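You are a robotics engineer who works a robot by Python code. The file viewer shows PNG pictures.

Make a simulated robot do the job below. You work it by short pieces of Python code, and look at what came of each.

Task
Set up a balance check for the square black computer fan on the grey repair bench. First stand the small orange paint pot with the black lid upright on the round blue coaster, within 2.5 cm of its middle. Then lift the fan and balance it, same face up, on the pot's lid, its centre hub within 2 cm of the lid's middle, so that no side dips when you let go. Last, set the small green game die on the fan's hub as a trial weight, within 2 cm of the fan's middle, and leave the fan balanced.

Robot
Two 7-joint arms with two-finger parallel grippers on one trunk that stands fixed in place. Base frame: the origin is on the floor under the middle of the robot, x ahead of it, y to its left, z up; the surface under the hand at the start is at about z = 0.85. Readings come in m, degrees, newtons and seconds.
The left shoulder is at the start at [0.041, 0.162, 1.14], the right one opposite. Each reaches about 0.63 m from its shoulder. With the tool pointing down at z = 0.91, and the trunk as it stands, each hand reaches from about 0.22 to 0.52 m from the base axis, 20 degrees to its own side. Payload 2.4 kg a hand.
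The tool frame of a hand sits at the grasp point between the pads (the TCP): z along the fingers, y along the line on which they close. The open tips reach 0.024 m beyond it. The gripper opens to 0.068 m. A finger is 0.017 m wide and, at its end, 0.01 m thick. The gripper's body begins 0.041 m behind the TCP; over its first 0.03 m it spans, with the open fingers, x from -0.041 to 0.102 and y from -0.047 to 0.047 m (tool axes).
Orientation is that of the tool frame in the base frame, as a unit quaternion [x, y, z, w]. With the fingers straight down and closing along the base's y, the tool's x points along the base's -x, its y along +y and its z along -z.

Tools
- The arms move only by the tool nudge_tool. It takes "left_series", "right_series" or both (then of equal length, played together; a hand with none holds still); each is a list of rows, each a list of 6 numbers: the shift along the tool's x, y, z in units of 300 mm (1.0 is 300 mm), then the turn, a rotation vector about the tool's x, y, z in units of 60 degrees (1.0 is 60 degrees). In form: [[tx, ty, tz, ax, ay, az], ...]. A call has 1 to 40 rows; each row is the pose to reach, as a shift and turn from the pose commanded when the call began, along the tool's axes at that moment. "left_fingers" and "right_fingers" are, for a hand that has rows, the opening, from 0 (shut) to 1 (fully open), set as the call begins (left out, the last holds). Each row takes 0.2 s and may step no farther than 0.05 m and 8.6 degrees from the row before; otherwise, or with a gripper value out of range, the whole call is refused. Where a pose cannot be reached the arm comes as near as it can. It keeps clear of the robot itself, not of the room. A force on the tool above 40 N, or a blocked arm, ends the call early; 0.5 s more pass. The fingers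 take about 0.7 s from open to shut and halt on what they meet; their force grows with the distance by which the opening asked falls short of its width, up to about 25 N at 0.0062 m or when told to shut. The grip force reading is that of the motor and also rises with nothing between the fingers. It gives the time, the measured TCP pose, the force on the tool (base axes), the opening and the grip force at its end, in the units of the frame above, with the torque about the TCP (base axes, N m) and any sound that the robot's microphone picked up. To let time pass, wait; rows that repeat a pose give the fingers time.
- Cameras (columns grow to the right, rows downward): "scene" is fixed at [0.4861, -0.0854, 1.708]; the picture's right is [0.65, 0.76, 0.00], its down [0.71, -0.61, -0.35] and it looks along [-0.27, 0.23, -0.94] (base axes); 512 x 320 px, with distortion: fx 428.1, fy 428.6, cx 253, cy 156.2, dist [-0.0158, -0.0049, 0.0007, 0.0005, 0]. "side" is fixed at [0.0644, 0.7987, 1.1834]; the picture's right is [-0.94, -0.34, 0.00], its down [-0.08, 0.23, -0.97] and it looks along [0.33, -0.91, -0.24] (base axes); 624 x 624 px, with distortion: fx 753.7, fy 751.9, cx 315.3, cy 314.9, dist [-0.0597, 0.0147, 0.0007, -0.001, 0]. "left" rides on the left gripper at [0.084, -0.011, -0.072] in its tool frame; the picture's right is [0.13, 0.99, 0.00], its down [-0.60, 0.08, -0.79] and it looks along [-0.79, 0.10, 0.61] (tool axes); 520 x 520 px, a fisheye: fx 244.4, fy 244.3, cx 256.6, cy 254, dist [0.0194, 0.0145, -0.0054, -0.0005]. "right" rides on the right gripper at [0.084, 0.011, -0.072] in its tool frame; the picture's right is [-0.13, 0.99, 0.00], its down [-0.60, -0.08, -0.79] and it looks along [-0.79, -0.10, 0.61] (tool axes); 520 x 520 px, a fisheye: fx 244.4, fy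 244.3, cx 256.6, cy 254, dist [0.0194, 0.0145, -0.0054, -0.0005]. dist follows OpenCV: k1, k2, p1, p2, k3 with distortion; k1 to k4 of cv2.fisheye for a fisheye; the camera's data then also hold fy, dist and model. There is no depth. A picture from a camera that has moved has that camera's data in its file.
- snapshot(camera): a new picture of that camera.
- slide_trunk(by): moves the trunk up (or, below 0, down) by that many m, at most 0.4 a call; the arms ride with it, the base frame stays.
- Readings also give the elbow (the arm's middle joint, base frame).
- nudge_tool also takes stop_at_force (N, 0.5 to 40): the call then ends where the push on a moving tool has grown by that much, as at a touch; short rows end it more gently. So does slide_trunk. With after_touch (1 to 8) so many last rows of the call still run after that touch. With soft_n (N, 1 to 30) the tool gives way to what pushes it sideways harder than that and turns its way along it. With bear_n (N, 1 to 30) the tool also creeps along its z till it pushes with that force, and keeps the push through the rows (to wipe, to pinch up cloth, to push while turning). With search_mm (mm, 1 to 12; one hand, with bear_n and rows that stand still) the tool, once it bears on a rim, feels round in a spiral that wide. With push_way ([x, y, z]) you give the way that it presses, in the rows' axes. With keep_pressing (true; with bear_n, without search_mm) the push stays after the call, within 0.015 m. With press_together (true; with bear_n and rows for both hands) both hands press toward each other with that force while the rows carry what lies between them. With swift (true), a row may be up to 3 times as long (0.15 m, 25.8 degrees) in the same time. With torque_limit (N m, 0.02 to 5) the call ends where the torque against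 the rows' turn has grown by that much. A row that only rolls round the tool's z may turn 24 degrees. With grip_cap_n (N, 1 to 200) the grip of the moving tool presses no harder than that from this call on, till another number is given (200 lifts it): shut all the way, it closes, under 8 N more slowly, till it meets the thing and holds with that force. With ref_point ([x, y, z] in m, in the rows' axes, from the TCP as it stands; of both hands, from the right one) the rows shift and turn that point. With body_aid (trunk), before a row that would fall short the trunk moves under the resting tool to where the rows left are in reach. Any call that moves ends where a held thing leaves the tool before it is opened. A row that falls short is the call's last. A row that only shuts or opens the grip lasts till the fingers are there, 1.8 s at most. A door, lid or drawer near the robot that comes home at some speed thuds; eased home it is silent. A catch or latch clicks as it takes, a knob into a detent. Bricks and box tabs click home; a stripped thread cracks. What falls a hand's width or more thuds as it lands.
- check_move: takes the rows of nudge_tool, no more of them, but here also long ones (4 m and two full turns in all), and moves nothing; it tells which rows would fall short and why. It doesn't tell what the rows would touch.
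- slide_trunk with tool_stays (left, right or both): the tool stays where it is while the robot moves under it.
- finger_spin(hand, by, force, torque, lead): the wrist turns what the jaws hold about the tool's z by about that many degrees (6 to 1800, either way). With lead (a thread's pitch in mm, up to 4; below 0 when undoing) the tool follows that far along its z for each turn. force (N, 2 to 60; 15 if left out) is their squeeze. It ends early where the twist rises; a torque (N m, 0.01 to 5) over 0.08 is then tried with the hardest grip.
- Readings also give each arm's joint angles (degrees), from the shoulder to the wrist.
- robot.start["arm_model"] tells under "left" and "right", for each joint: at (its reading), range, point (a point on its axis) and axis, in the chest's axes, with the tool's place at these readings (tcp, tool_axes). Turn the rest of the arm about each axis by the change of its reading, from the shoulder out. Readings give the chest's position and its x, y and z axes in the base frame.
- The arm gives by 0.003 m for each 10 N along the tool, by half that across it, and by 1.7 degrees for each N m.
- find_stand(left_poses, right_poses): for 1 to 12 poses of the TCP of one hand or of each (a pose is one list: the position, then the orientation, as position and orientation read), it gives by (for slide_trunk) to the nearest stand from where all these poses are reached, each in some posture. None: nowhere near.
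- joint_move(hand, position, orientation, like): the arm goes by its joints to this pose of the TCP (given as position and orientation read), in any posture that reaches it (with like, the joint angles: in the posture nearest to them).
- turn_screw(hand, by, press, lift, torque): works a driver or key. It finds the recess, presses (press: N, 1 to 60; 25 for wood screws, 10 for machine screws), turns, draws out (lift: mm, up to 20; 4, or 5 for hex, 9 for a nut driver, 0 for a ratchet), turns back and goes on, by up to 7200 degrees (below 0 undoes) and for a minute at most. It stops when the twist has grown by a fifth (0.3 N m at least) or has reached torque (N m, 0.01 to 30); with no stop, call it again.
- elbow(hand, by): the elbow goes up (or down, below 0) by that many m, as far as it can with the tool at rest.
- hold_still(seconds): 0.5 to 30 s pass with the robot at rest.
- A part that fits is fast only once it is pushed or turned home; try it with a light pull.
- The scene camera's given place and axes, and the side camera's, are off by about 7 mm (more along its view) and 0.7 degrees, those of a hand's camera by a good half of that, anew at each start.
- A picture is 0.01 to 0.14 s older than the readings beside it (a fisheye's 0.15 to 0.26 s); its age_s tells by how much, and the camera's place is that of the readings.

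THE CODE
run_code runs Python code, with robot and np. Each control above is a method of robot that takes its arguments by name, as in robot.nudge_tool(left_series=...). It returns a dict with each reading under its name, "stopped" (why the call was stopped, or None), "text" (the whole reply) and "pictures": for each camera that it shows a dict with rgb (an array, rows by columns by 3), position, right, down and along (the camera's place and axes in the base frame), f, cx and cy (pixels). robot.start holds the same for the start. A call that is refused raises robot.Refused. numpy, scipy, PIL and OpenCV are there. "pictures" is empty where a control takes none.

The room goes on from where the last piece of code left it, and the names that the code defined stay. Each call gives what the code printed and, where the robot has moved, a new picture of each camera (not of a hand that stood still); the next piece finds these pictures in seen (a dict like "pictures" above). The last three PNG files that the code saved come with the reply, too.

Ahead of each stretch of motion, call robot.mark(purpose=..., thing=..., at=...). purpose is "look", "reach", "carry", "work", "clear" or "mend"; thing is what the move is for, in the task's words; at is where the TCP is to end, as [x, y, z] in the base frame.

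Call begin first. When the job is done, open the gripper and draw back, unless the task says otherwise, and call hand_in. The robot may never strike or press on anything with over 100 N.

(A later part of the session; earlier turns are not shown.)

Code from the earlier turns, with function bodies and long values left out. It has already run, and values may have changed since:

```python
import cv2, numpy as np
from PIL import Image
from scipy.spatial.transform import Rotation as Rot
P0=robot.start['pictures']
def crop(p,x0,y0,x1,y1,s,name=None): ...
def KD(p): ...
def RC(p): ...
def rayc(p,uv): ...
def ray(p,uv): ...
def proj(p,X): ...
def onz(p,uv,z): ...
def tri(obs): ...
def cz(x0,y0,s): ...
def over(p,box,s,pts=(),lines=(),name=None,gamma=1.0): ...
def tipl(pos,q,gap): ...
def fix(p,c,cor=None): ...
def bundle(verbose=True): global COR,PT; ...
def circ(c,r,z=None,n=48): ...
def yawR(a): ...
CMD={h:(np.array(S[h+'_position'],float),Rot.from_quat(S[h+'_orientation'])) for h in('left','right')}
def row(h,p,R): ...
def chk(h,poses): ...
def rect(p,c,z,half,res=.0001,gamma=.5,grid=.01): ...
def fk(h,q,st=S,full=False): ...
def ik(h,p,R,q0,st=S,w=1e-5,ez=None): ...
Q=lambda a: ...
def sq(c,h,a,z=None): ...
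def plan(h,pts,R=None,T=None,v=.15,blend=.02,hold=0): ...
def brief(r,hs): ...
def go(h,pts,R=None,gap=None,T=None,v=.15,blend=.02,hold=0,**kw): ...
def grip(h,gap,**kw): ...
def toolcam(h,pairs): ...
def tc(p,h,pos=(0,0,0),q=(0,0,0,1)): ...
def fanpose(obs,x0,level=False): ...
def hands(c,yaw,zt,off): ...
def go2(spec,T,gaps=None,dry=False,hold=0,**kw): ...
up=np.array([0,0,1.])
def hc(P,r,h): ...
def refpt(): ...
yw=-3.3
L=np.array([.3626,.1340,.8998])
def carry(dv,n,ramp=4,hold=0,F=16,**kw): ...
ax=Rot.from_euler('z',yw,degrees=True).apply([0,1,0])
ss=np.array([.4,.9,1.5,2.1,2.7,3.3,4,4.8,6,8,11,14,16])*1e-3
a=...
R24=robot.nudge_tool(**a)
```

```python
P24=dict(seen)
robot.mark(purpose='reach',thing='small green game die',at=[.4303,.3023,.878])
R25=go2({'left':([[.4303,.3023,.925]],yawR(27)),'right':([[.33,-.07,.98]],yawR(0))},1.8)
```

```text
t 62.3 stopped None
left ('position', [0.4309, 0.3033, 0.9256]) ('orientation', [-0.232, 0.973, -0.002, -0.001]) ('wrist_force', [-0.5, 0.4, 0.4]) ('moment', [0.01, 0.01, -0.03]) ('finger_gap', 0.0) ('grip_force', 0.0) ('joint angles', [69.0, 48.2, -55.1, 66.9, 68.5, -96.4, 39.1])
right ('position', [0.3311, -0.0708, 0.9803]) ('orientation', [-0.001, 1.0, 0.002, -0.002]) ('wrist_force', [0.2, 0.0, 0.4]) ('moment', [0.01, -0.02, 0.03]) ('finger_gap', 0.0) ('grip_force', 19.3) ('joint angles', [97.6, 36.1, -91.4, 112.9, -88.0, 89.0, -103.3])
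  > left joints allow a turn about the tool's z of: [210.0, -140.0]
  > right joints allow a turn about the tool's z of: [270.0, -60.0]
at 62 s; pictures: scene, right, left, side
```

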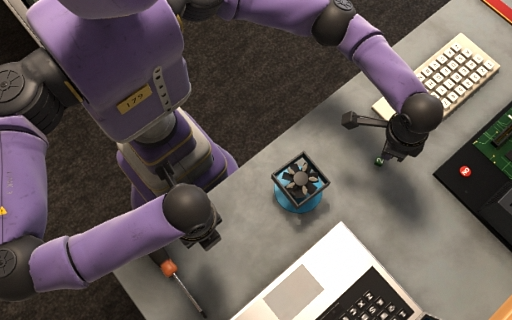

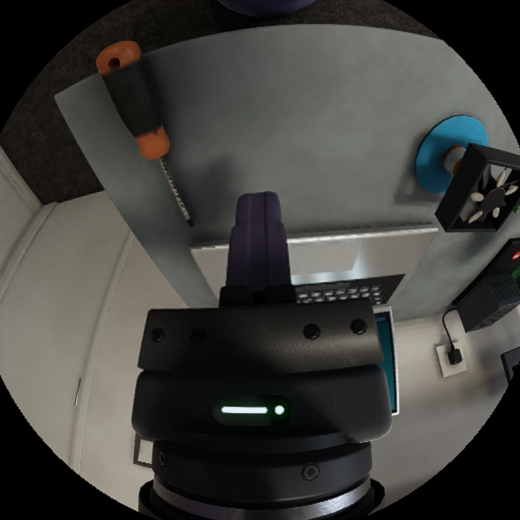

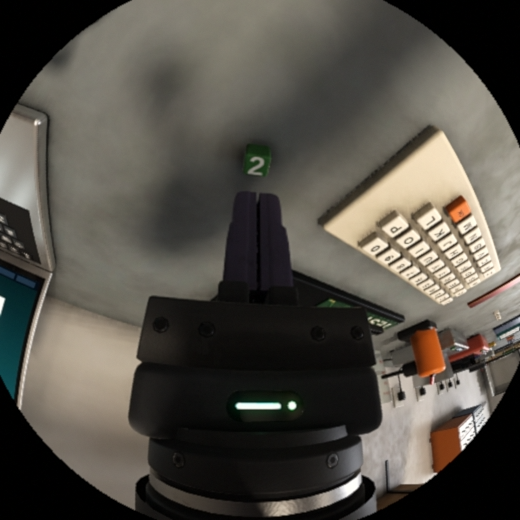

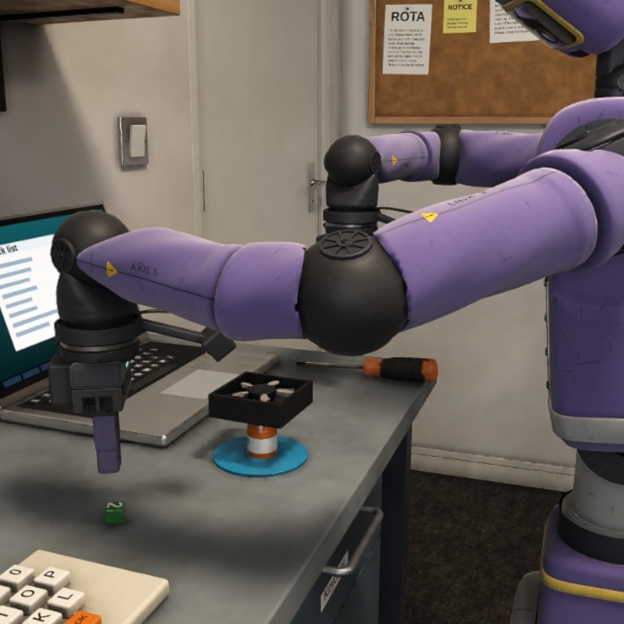

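```python
P25=dict(seen); D=PT['die']
over(hc(P25,R25,'left'),(220,130,300,210),10,lines=[sq(D,.008,27),sq(D,.008,27,D[2]-.016)],name='a.png',gamma=.55)
C=np.array([.3627,.1340,.925]); ln=[sq(C,.04,-3.5),sq(C,.04,-3.5,.9),circ(C,.0145,.923),circ(L,.016,.852)]
over(fix(P25['side'],'side'),(195,355,330,485),7,lines=ln,gamma=.5,name='b.png')
over(fix(P25['scene'],'scene'),(260,140,345,225),10,lines=[ln[0],ln[2]],gamma=.6,name='c.png')
```

```text
at 62 s; pictures: a.png, b.png, c.png
```

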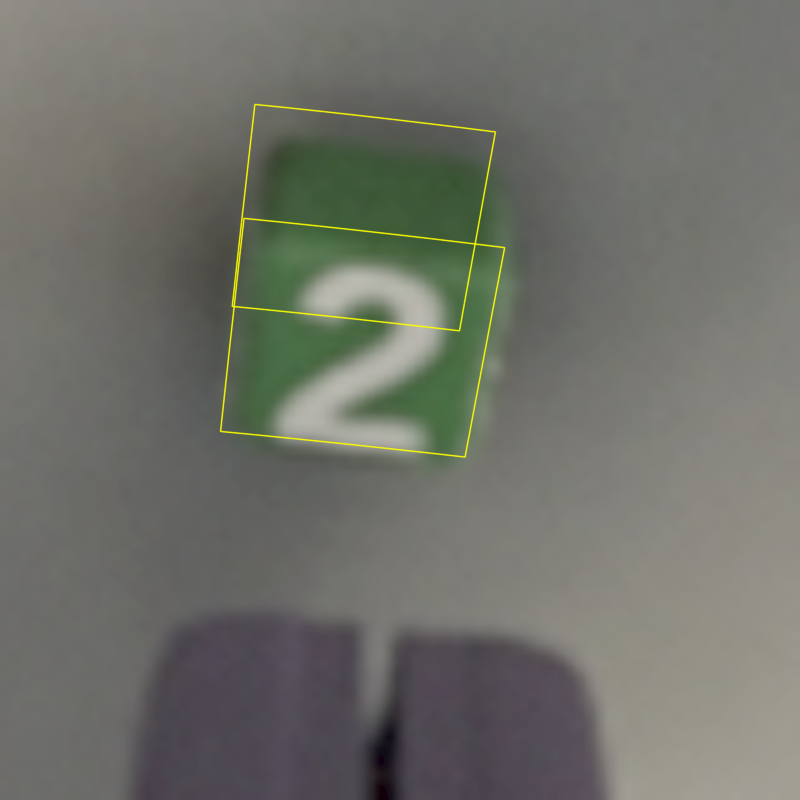

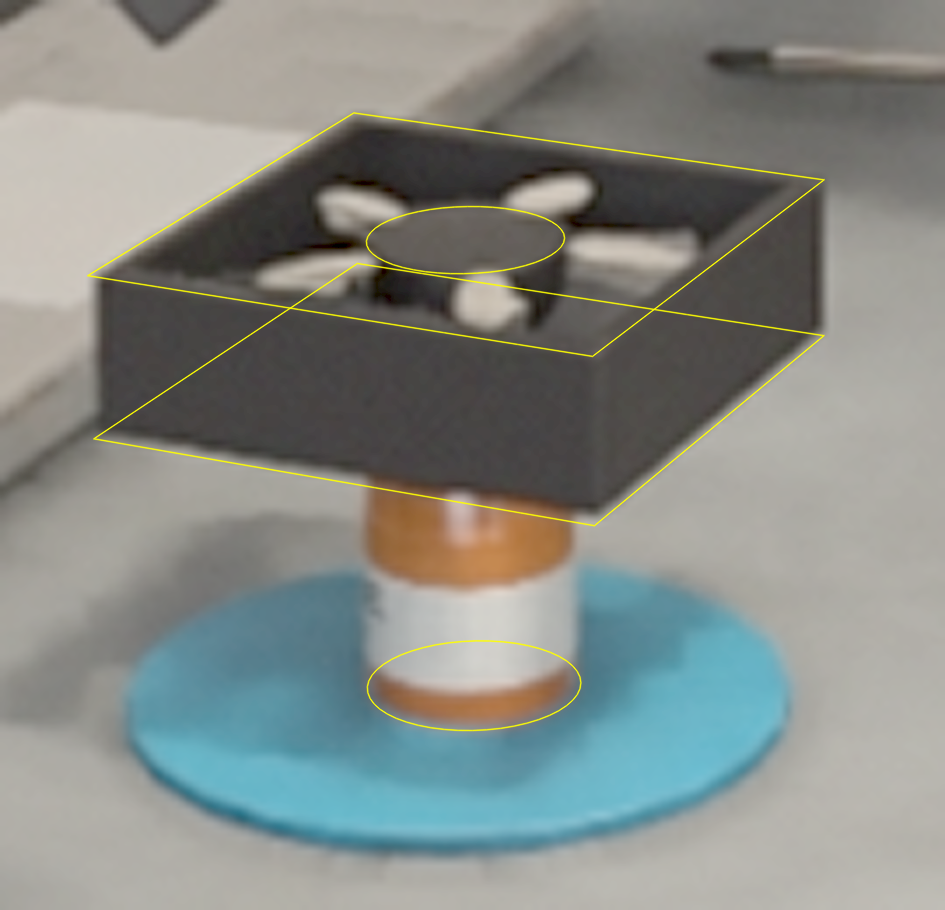

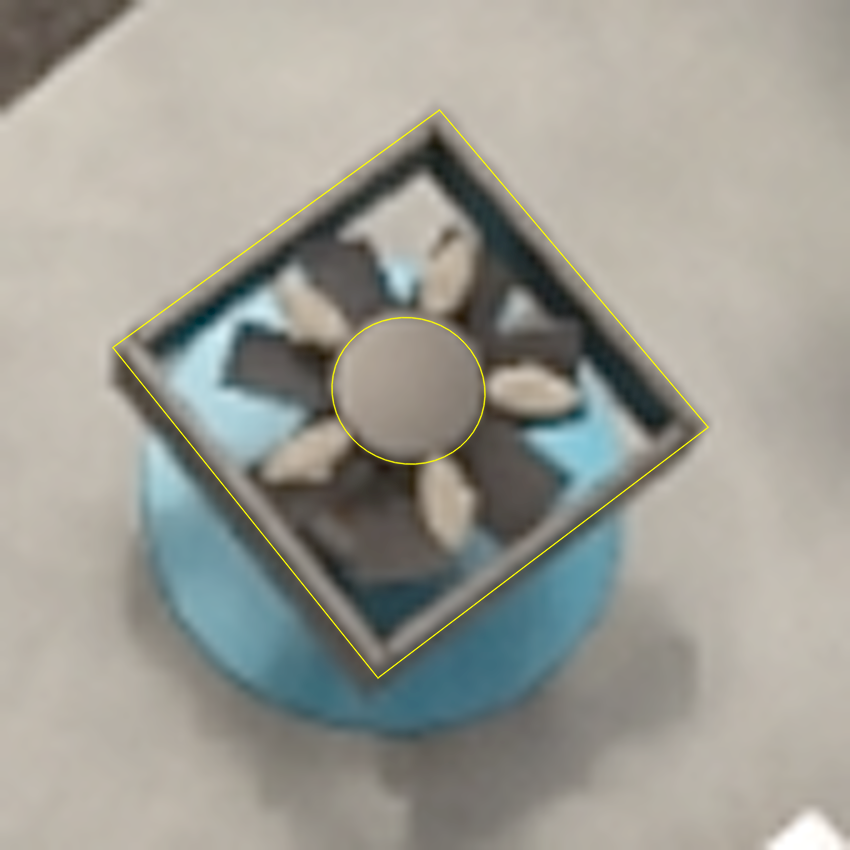

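```python
CMD['left']=((CMD['left'][0]+np.array(R25['left_position']))/2,CMD['left'][1])
R26=go('left',[[.4308,.3028,.877]],gap=.034,T=1.6)
print(R26['left_position'])
if not R26['stopped'] and abs(R26['left_wrist_force'][2])<2.5: R27=grip('left',0,grip_cap_n=9)
```

```text
t 64.3 stopped None
left ('position', [0.4321, 0.3027, 0.8761]) ('orientation', [-0.232, 0.973, 0.0, 0.001]) ('wrist_force', [-0.5, 0.6, 0.7]) ('moment', [-0.02, 0.0, -0.01]) ('finger_gap', 0.034) ('grip_force', 0.0) ('joint angles', [63.8, 45.5, -55.9, 62.2, 66.2, -88.8, 37.2])
  > left joints allow a turn about the tool's z of: [210.0, -140.0]
[0.4321, 0.3027, 0.8761]
t 66.4 stopped None
left ('position', [0.4307, 0.3021, 0.8765]) ('orientation', [-0.232, 0.973, 0.003, 0.0]) ('wrist_force', [0.3, 0.5, 1.1]) ('moment', [-0.01, 0.01, 0.02]) ('finger_gap', 0.0154) ('grip_force', 8.0) ('joint angles', [63.7, 45.6, -55.9, 62.6, 66.0, -89.0, 37.5])
  > left joints allow a turn about the tool's z of: [210.0, -140.0]
at 66 s; pictures: scene, left, side
```

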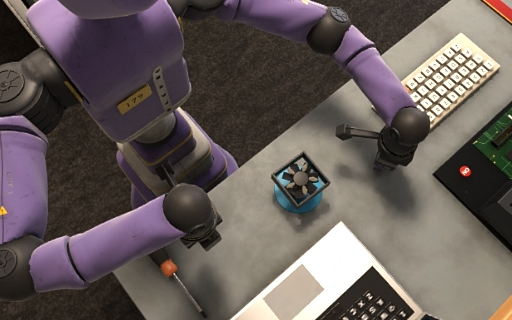

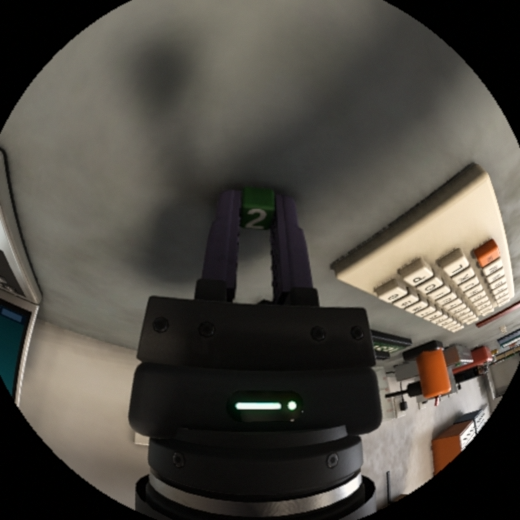

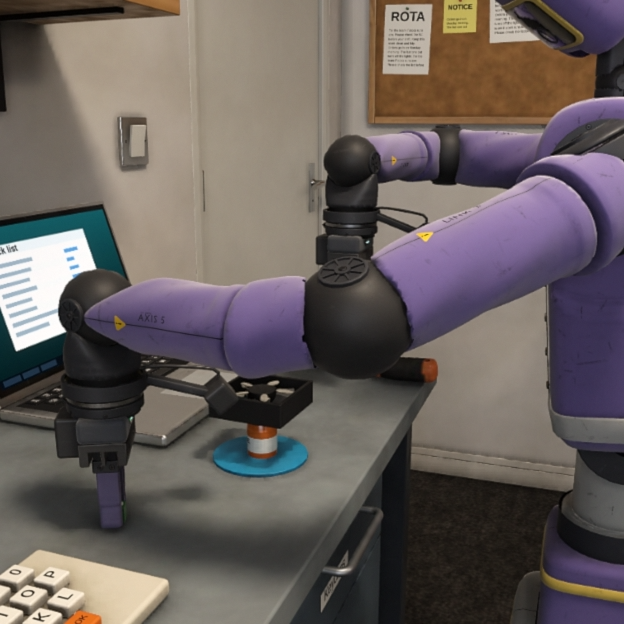

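```python
hx,hy=.3627,.1337
robot.mark(purpose='carry',thing="small green game die onto the fan's hub",at=[hx,hy,.953])
R28=go('left',[[.422,.282,.985],[hx,hy,.985],[hx,hy,.961]],T=2.6,blend=.05)
```

```text
t 69.4 stopped None
left ('position', [0.3627, 0.1336, 0.9599]) ('orientation', [-0.233, 0.972, 0.002, 0.0]) ('wrist_force', [-0.8, 0.1, 0.5]) ('moment', [-0.01, 0.02, 0.0]) ('finger_gap', 0.0154) ('grip_force', 7.2) ('joint angles', [78.8, 43.7, -72.3, 106.4, 80.3, -99.3, 87.0])
  > left joints allow a turn about the tool's z of: [260.0, -90.0]
at 69 s; pictures: scene, left, side
```

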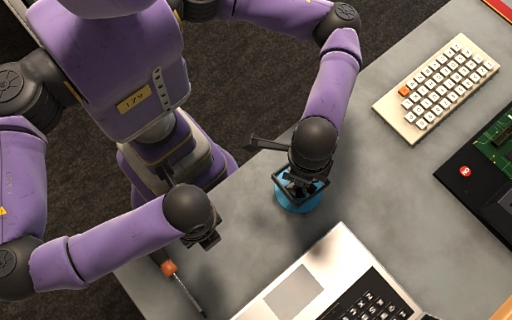

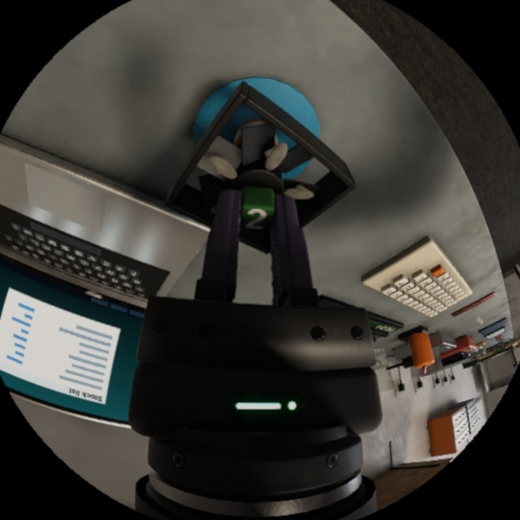

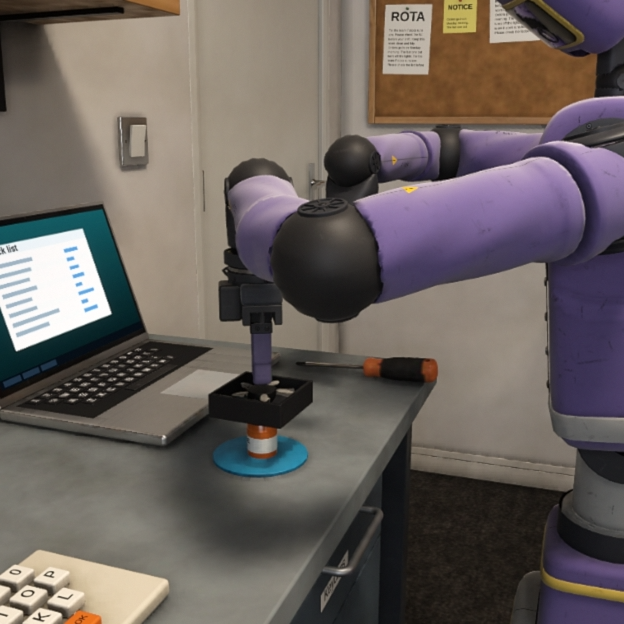

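```python
R29=go('left',[[hx,hy,.9515]],T=1.8,stop_at_force=2)
```

```text
t 71.5 stopped stopped in row 8 (left hand): the force on the tool changed by as much as was asked; the commanded pose now lies on the row's line, as far along as the tool got
left ('position', [0.3626, 0.1342, 0.9537]) ('orientation', [-0.233, 0.972, 0.002, 0.0]) ('wrist_force', [-0.7, 0.0, -0.3]) ('moment', [0.0, 0.01, 0.0]) ('finger_gap', 0.0154) ('grip_force', 7.9) ('joint angles', [78.0, 43.7, -72.6, 106.2, 79.5, -98.6, 86.8])
  > left joints allow a turn about the tool's z of: [260.0, -90.0]
  > stopped in row 8 (left hand): the force on the tool changed by as much as was asked; the commanded pose now lies on the row's line, as far along as the tool got
at 71 s; pictures: scene, left, side
```

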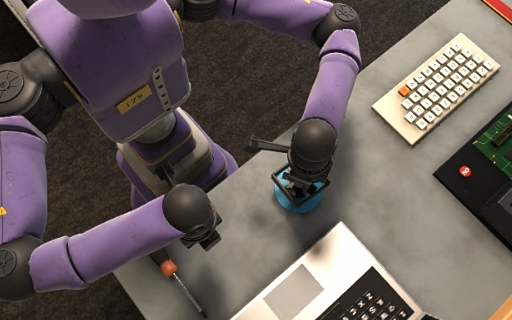

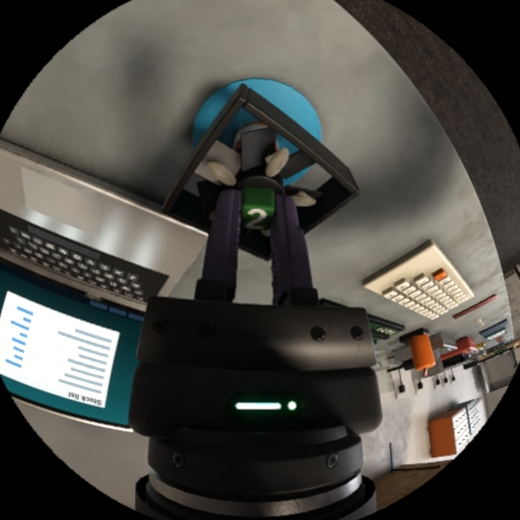

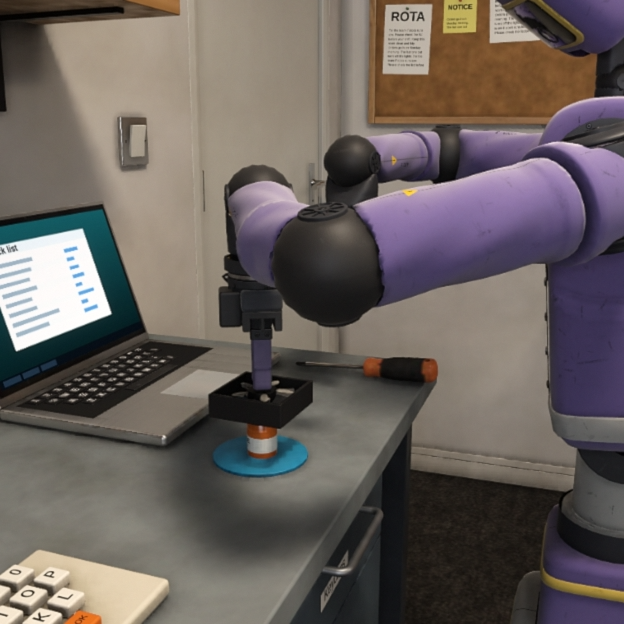

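```python
end=[.36,.25,1.03]
robot.mark(purpose='clear',thing='small green game die',at=end)
R30=grip('left',.026)
R31=go2({'left':([[hx,hy+.0005,1.02],end],yawR(15),.03),'right':([CMD['right'][0]],CMD['right'][1])},2.0,gaps={'right':.068})
```

```text
t 72.0 stopped None
left ('position', [0.3626, 0.1344, 0.9539]) ('orientation', [-0.233, 0.973, 0.001, 0.0]) ('wrist_force', [-0.3, -0.5, 0.0]) ('moment', [0.01, 0.01, 0.01]) ('finger_gap', 0.0258) ('grip_force', 0.2) ('joint angles', [78.0, 43.7, -72.6, 106.2, 79.6, -98.6, 86.7])
  > left joints allow a turn about the tool's z of: [260.0, -90.0]
t 74.3 stopped None
left ('position', [0.3595, 0.2508, 1.0299]) ('orientation', [-0.131, 0.991, -0.001, -0.001]) ('wrist_force', [-0.7, -0.7, -0.4]) ('moment', [0.04, 0.0, 0.0]) ('finger_gap', 0.0258) ('grip_force', 0.0) ('joint angles', [90.4, 62.7, -71.8, 101.9, 91.0, -104.2, 54.1])
right ('position', [0.3313, -0.0708, 0.9802]) ('orientation', [0.0, 1.0, 0.001, -0.003]) ('wrist_force', [-0.3, -0.2, 0.0]) ('moment', [-0.01, 0.01, 0.0]) ('finger_gap', 0.0679) ('grip_force', 0.2) ('joint angles', [96.9, 35.9, -91.9, 112.4, -88.5, 88.6, -103.6])
  > left joints allow a turn about the tool's z of: [220.0, -110.0]
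  > right joints allow a turn about the tool's z of: [270.0, -60.0]
at 74 s; pictures: scene, right, left, side
```

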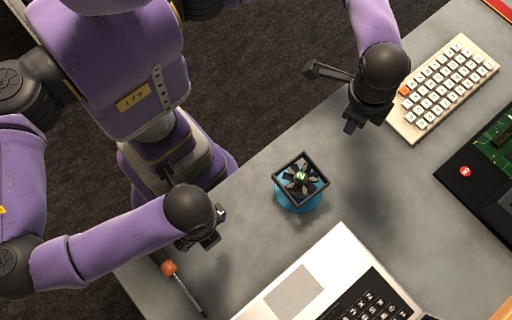

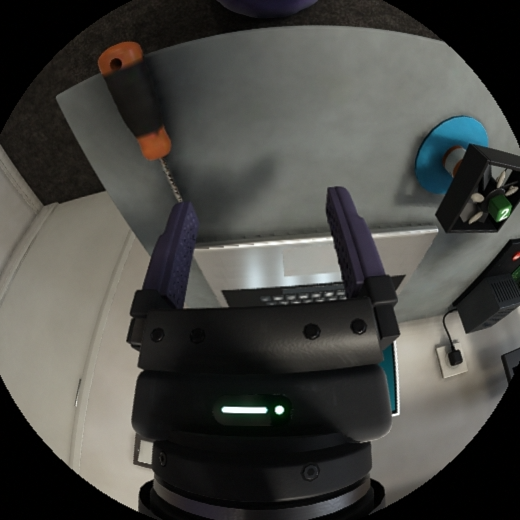

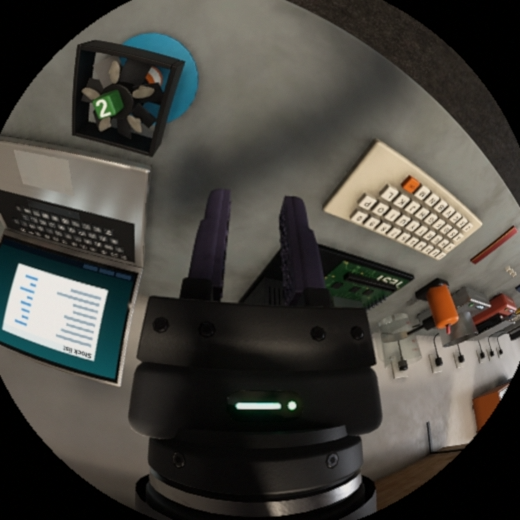

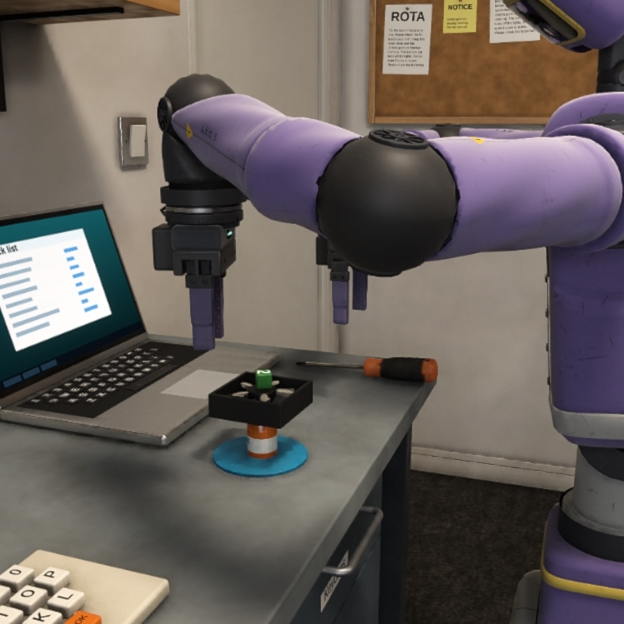

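```python
P31=dict(seen); Dd=np.array([.3627,.134,.9405])
ln=[sq(C,.04,-3.5),sq(C,.04,-3.5,.9),circ(C,.0145,.923),circ(L,.016,.852),sq(Dd,.008,27),circ([.3645,.135,.851],.05)]
a=over(fix(P31['side'],'side'),(195,355,330,485),6,lines=ln,gamma=.55)
b=over(fix(P31['scene'],'scene'),(262,142,340,220),10,lines=[ln[0],ln[2],ln[4],ln[5]],gamma=.65)
Image.fromarray(np.hstack([a,b])).save('a.png')
Image.fromarray(cv2.resize(cv2.absdiff(P0['scene']['rgb'],P31['scene']['rgb']),None,fx=2,fy=2)).save('b.png')
print(tri([(fix(P31['side'],'side'),(264,372)),(fix(P31['scene'],'scene'),(301,176)),(hc(P31,R31,'left'),(102,108))]))
```

```text
(array([0.3616, 0.1333, 0.9407]), [np.float64(2.1), np.float64(1.0), np.float64(1.2)])
at 74 s; pictures: a.png, b.png
```

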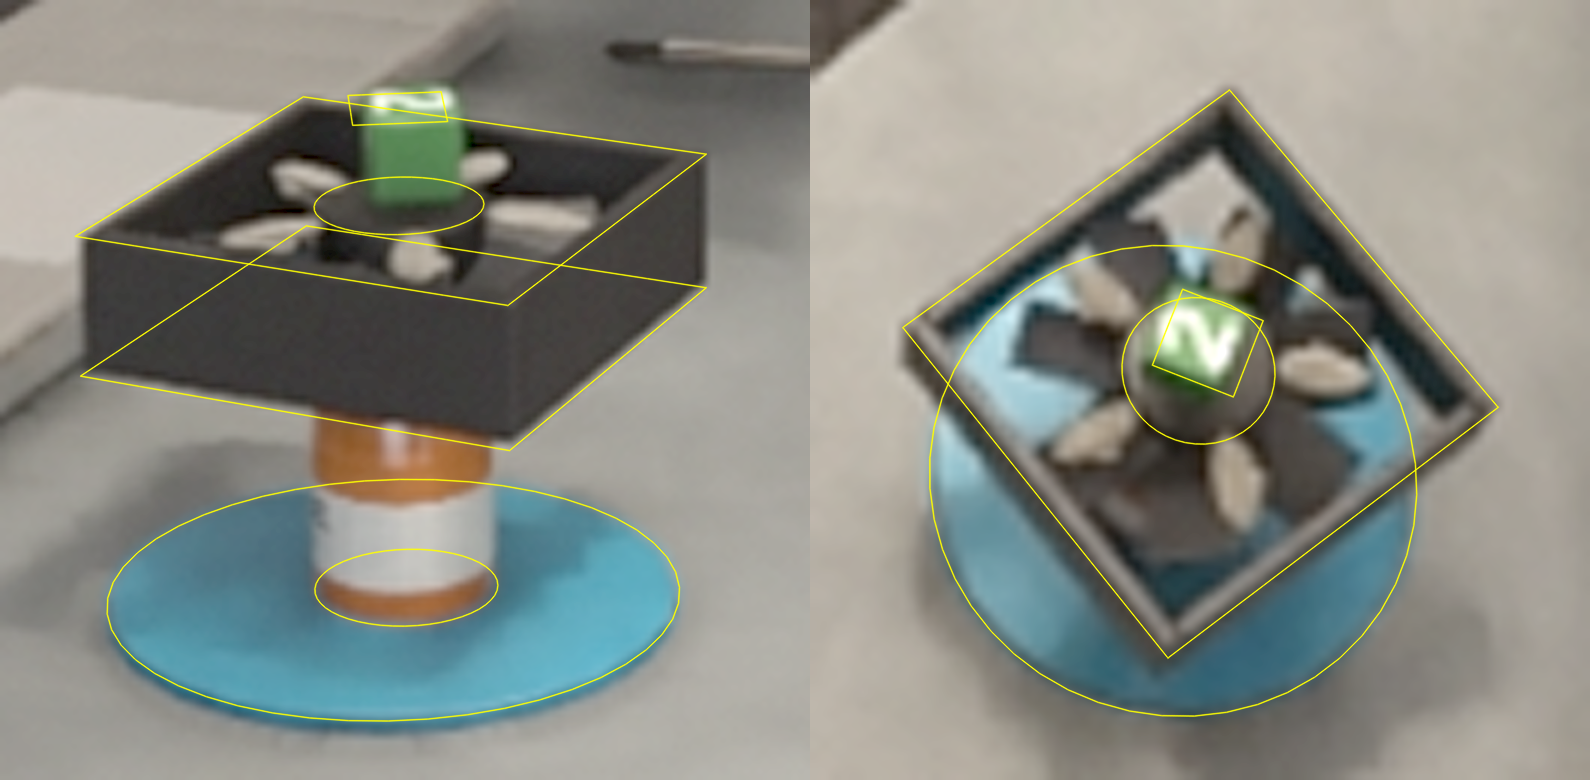

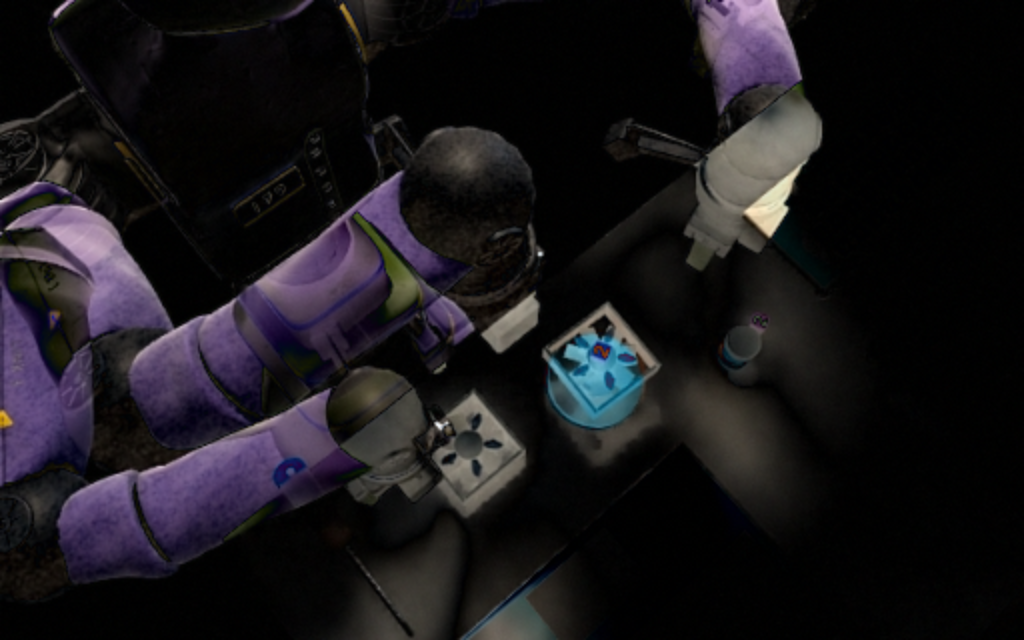

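Request:
hand_in()

```text
Handed in.
```

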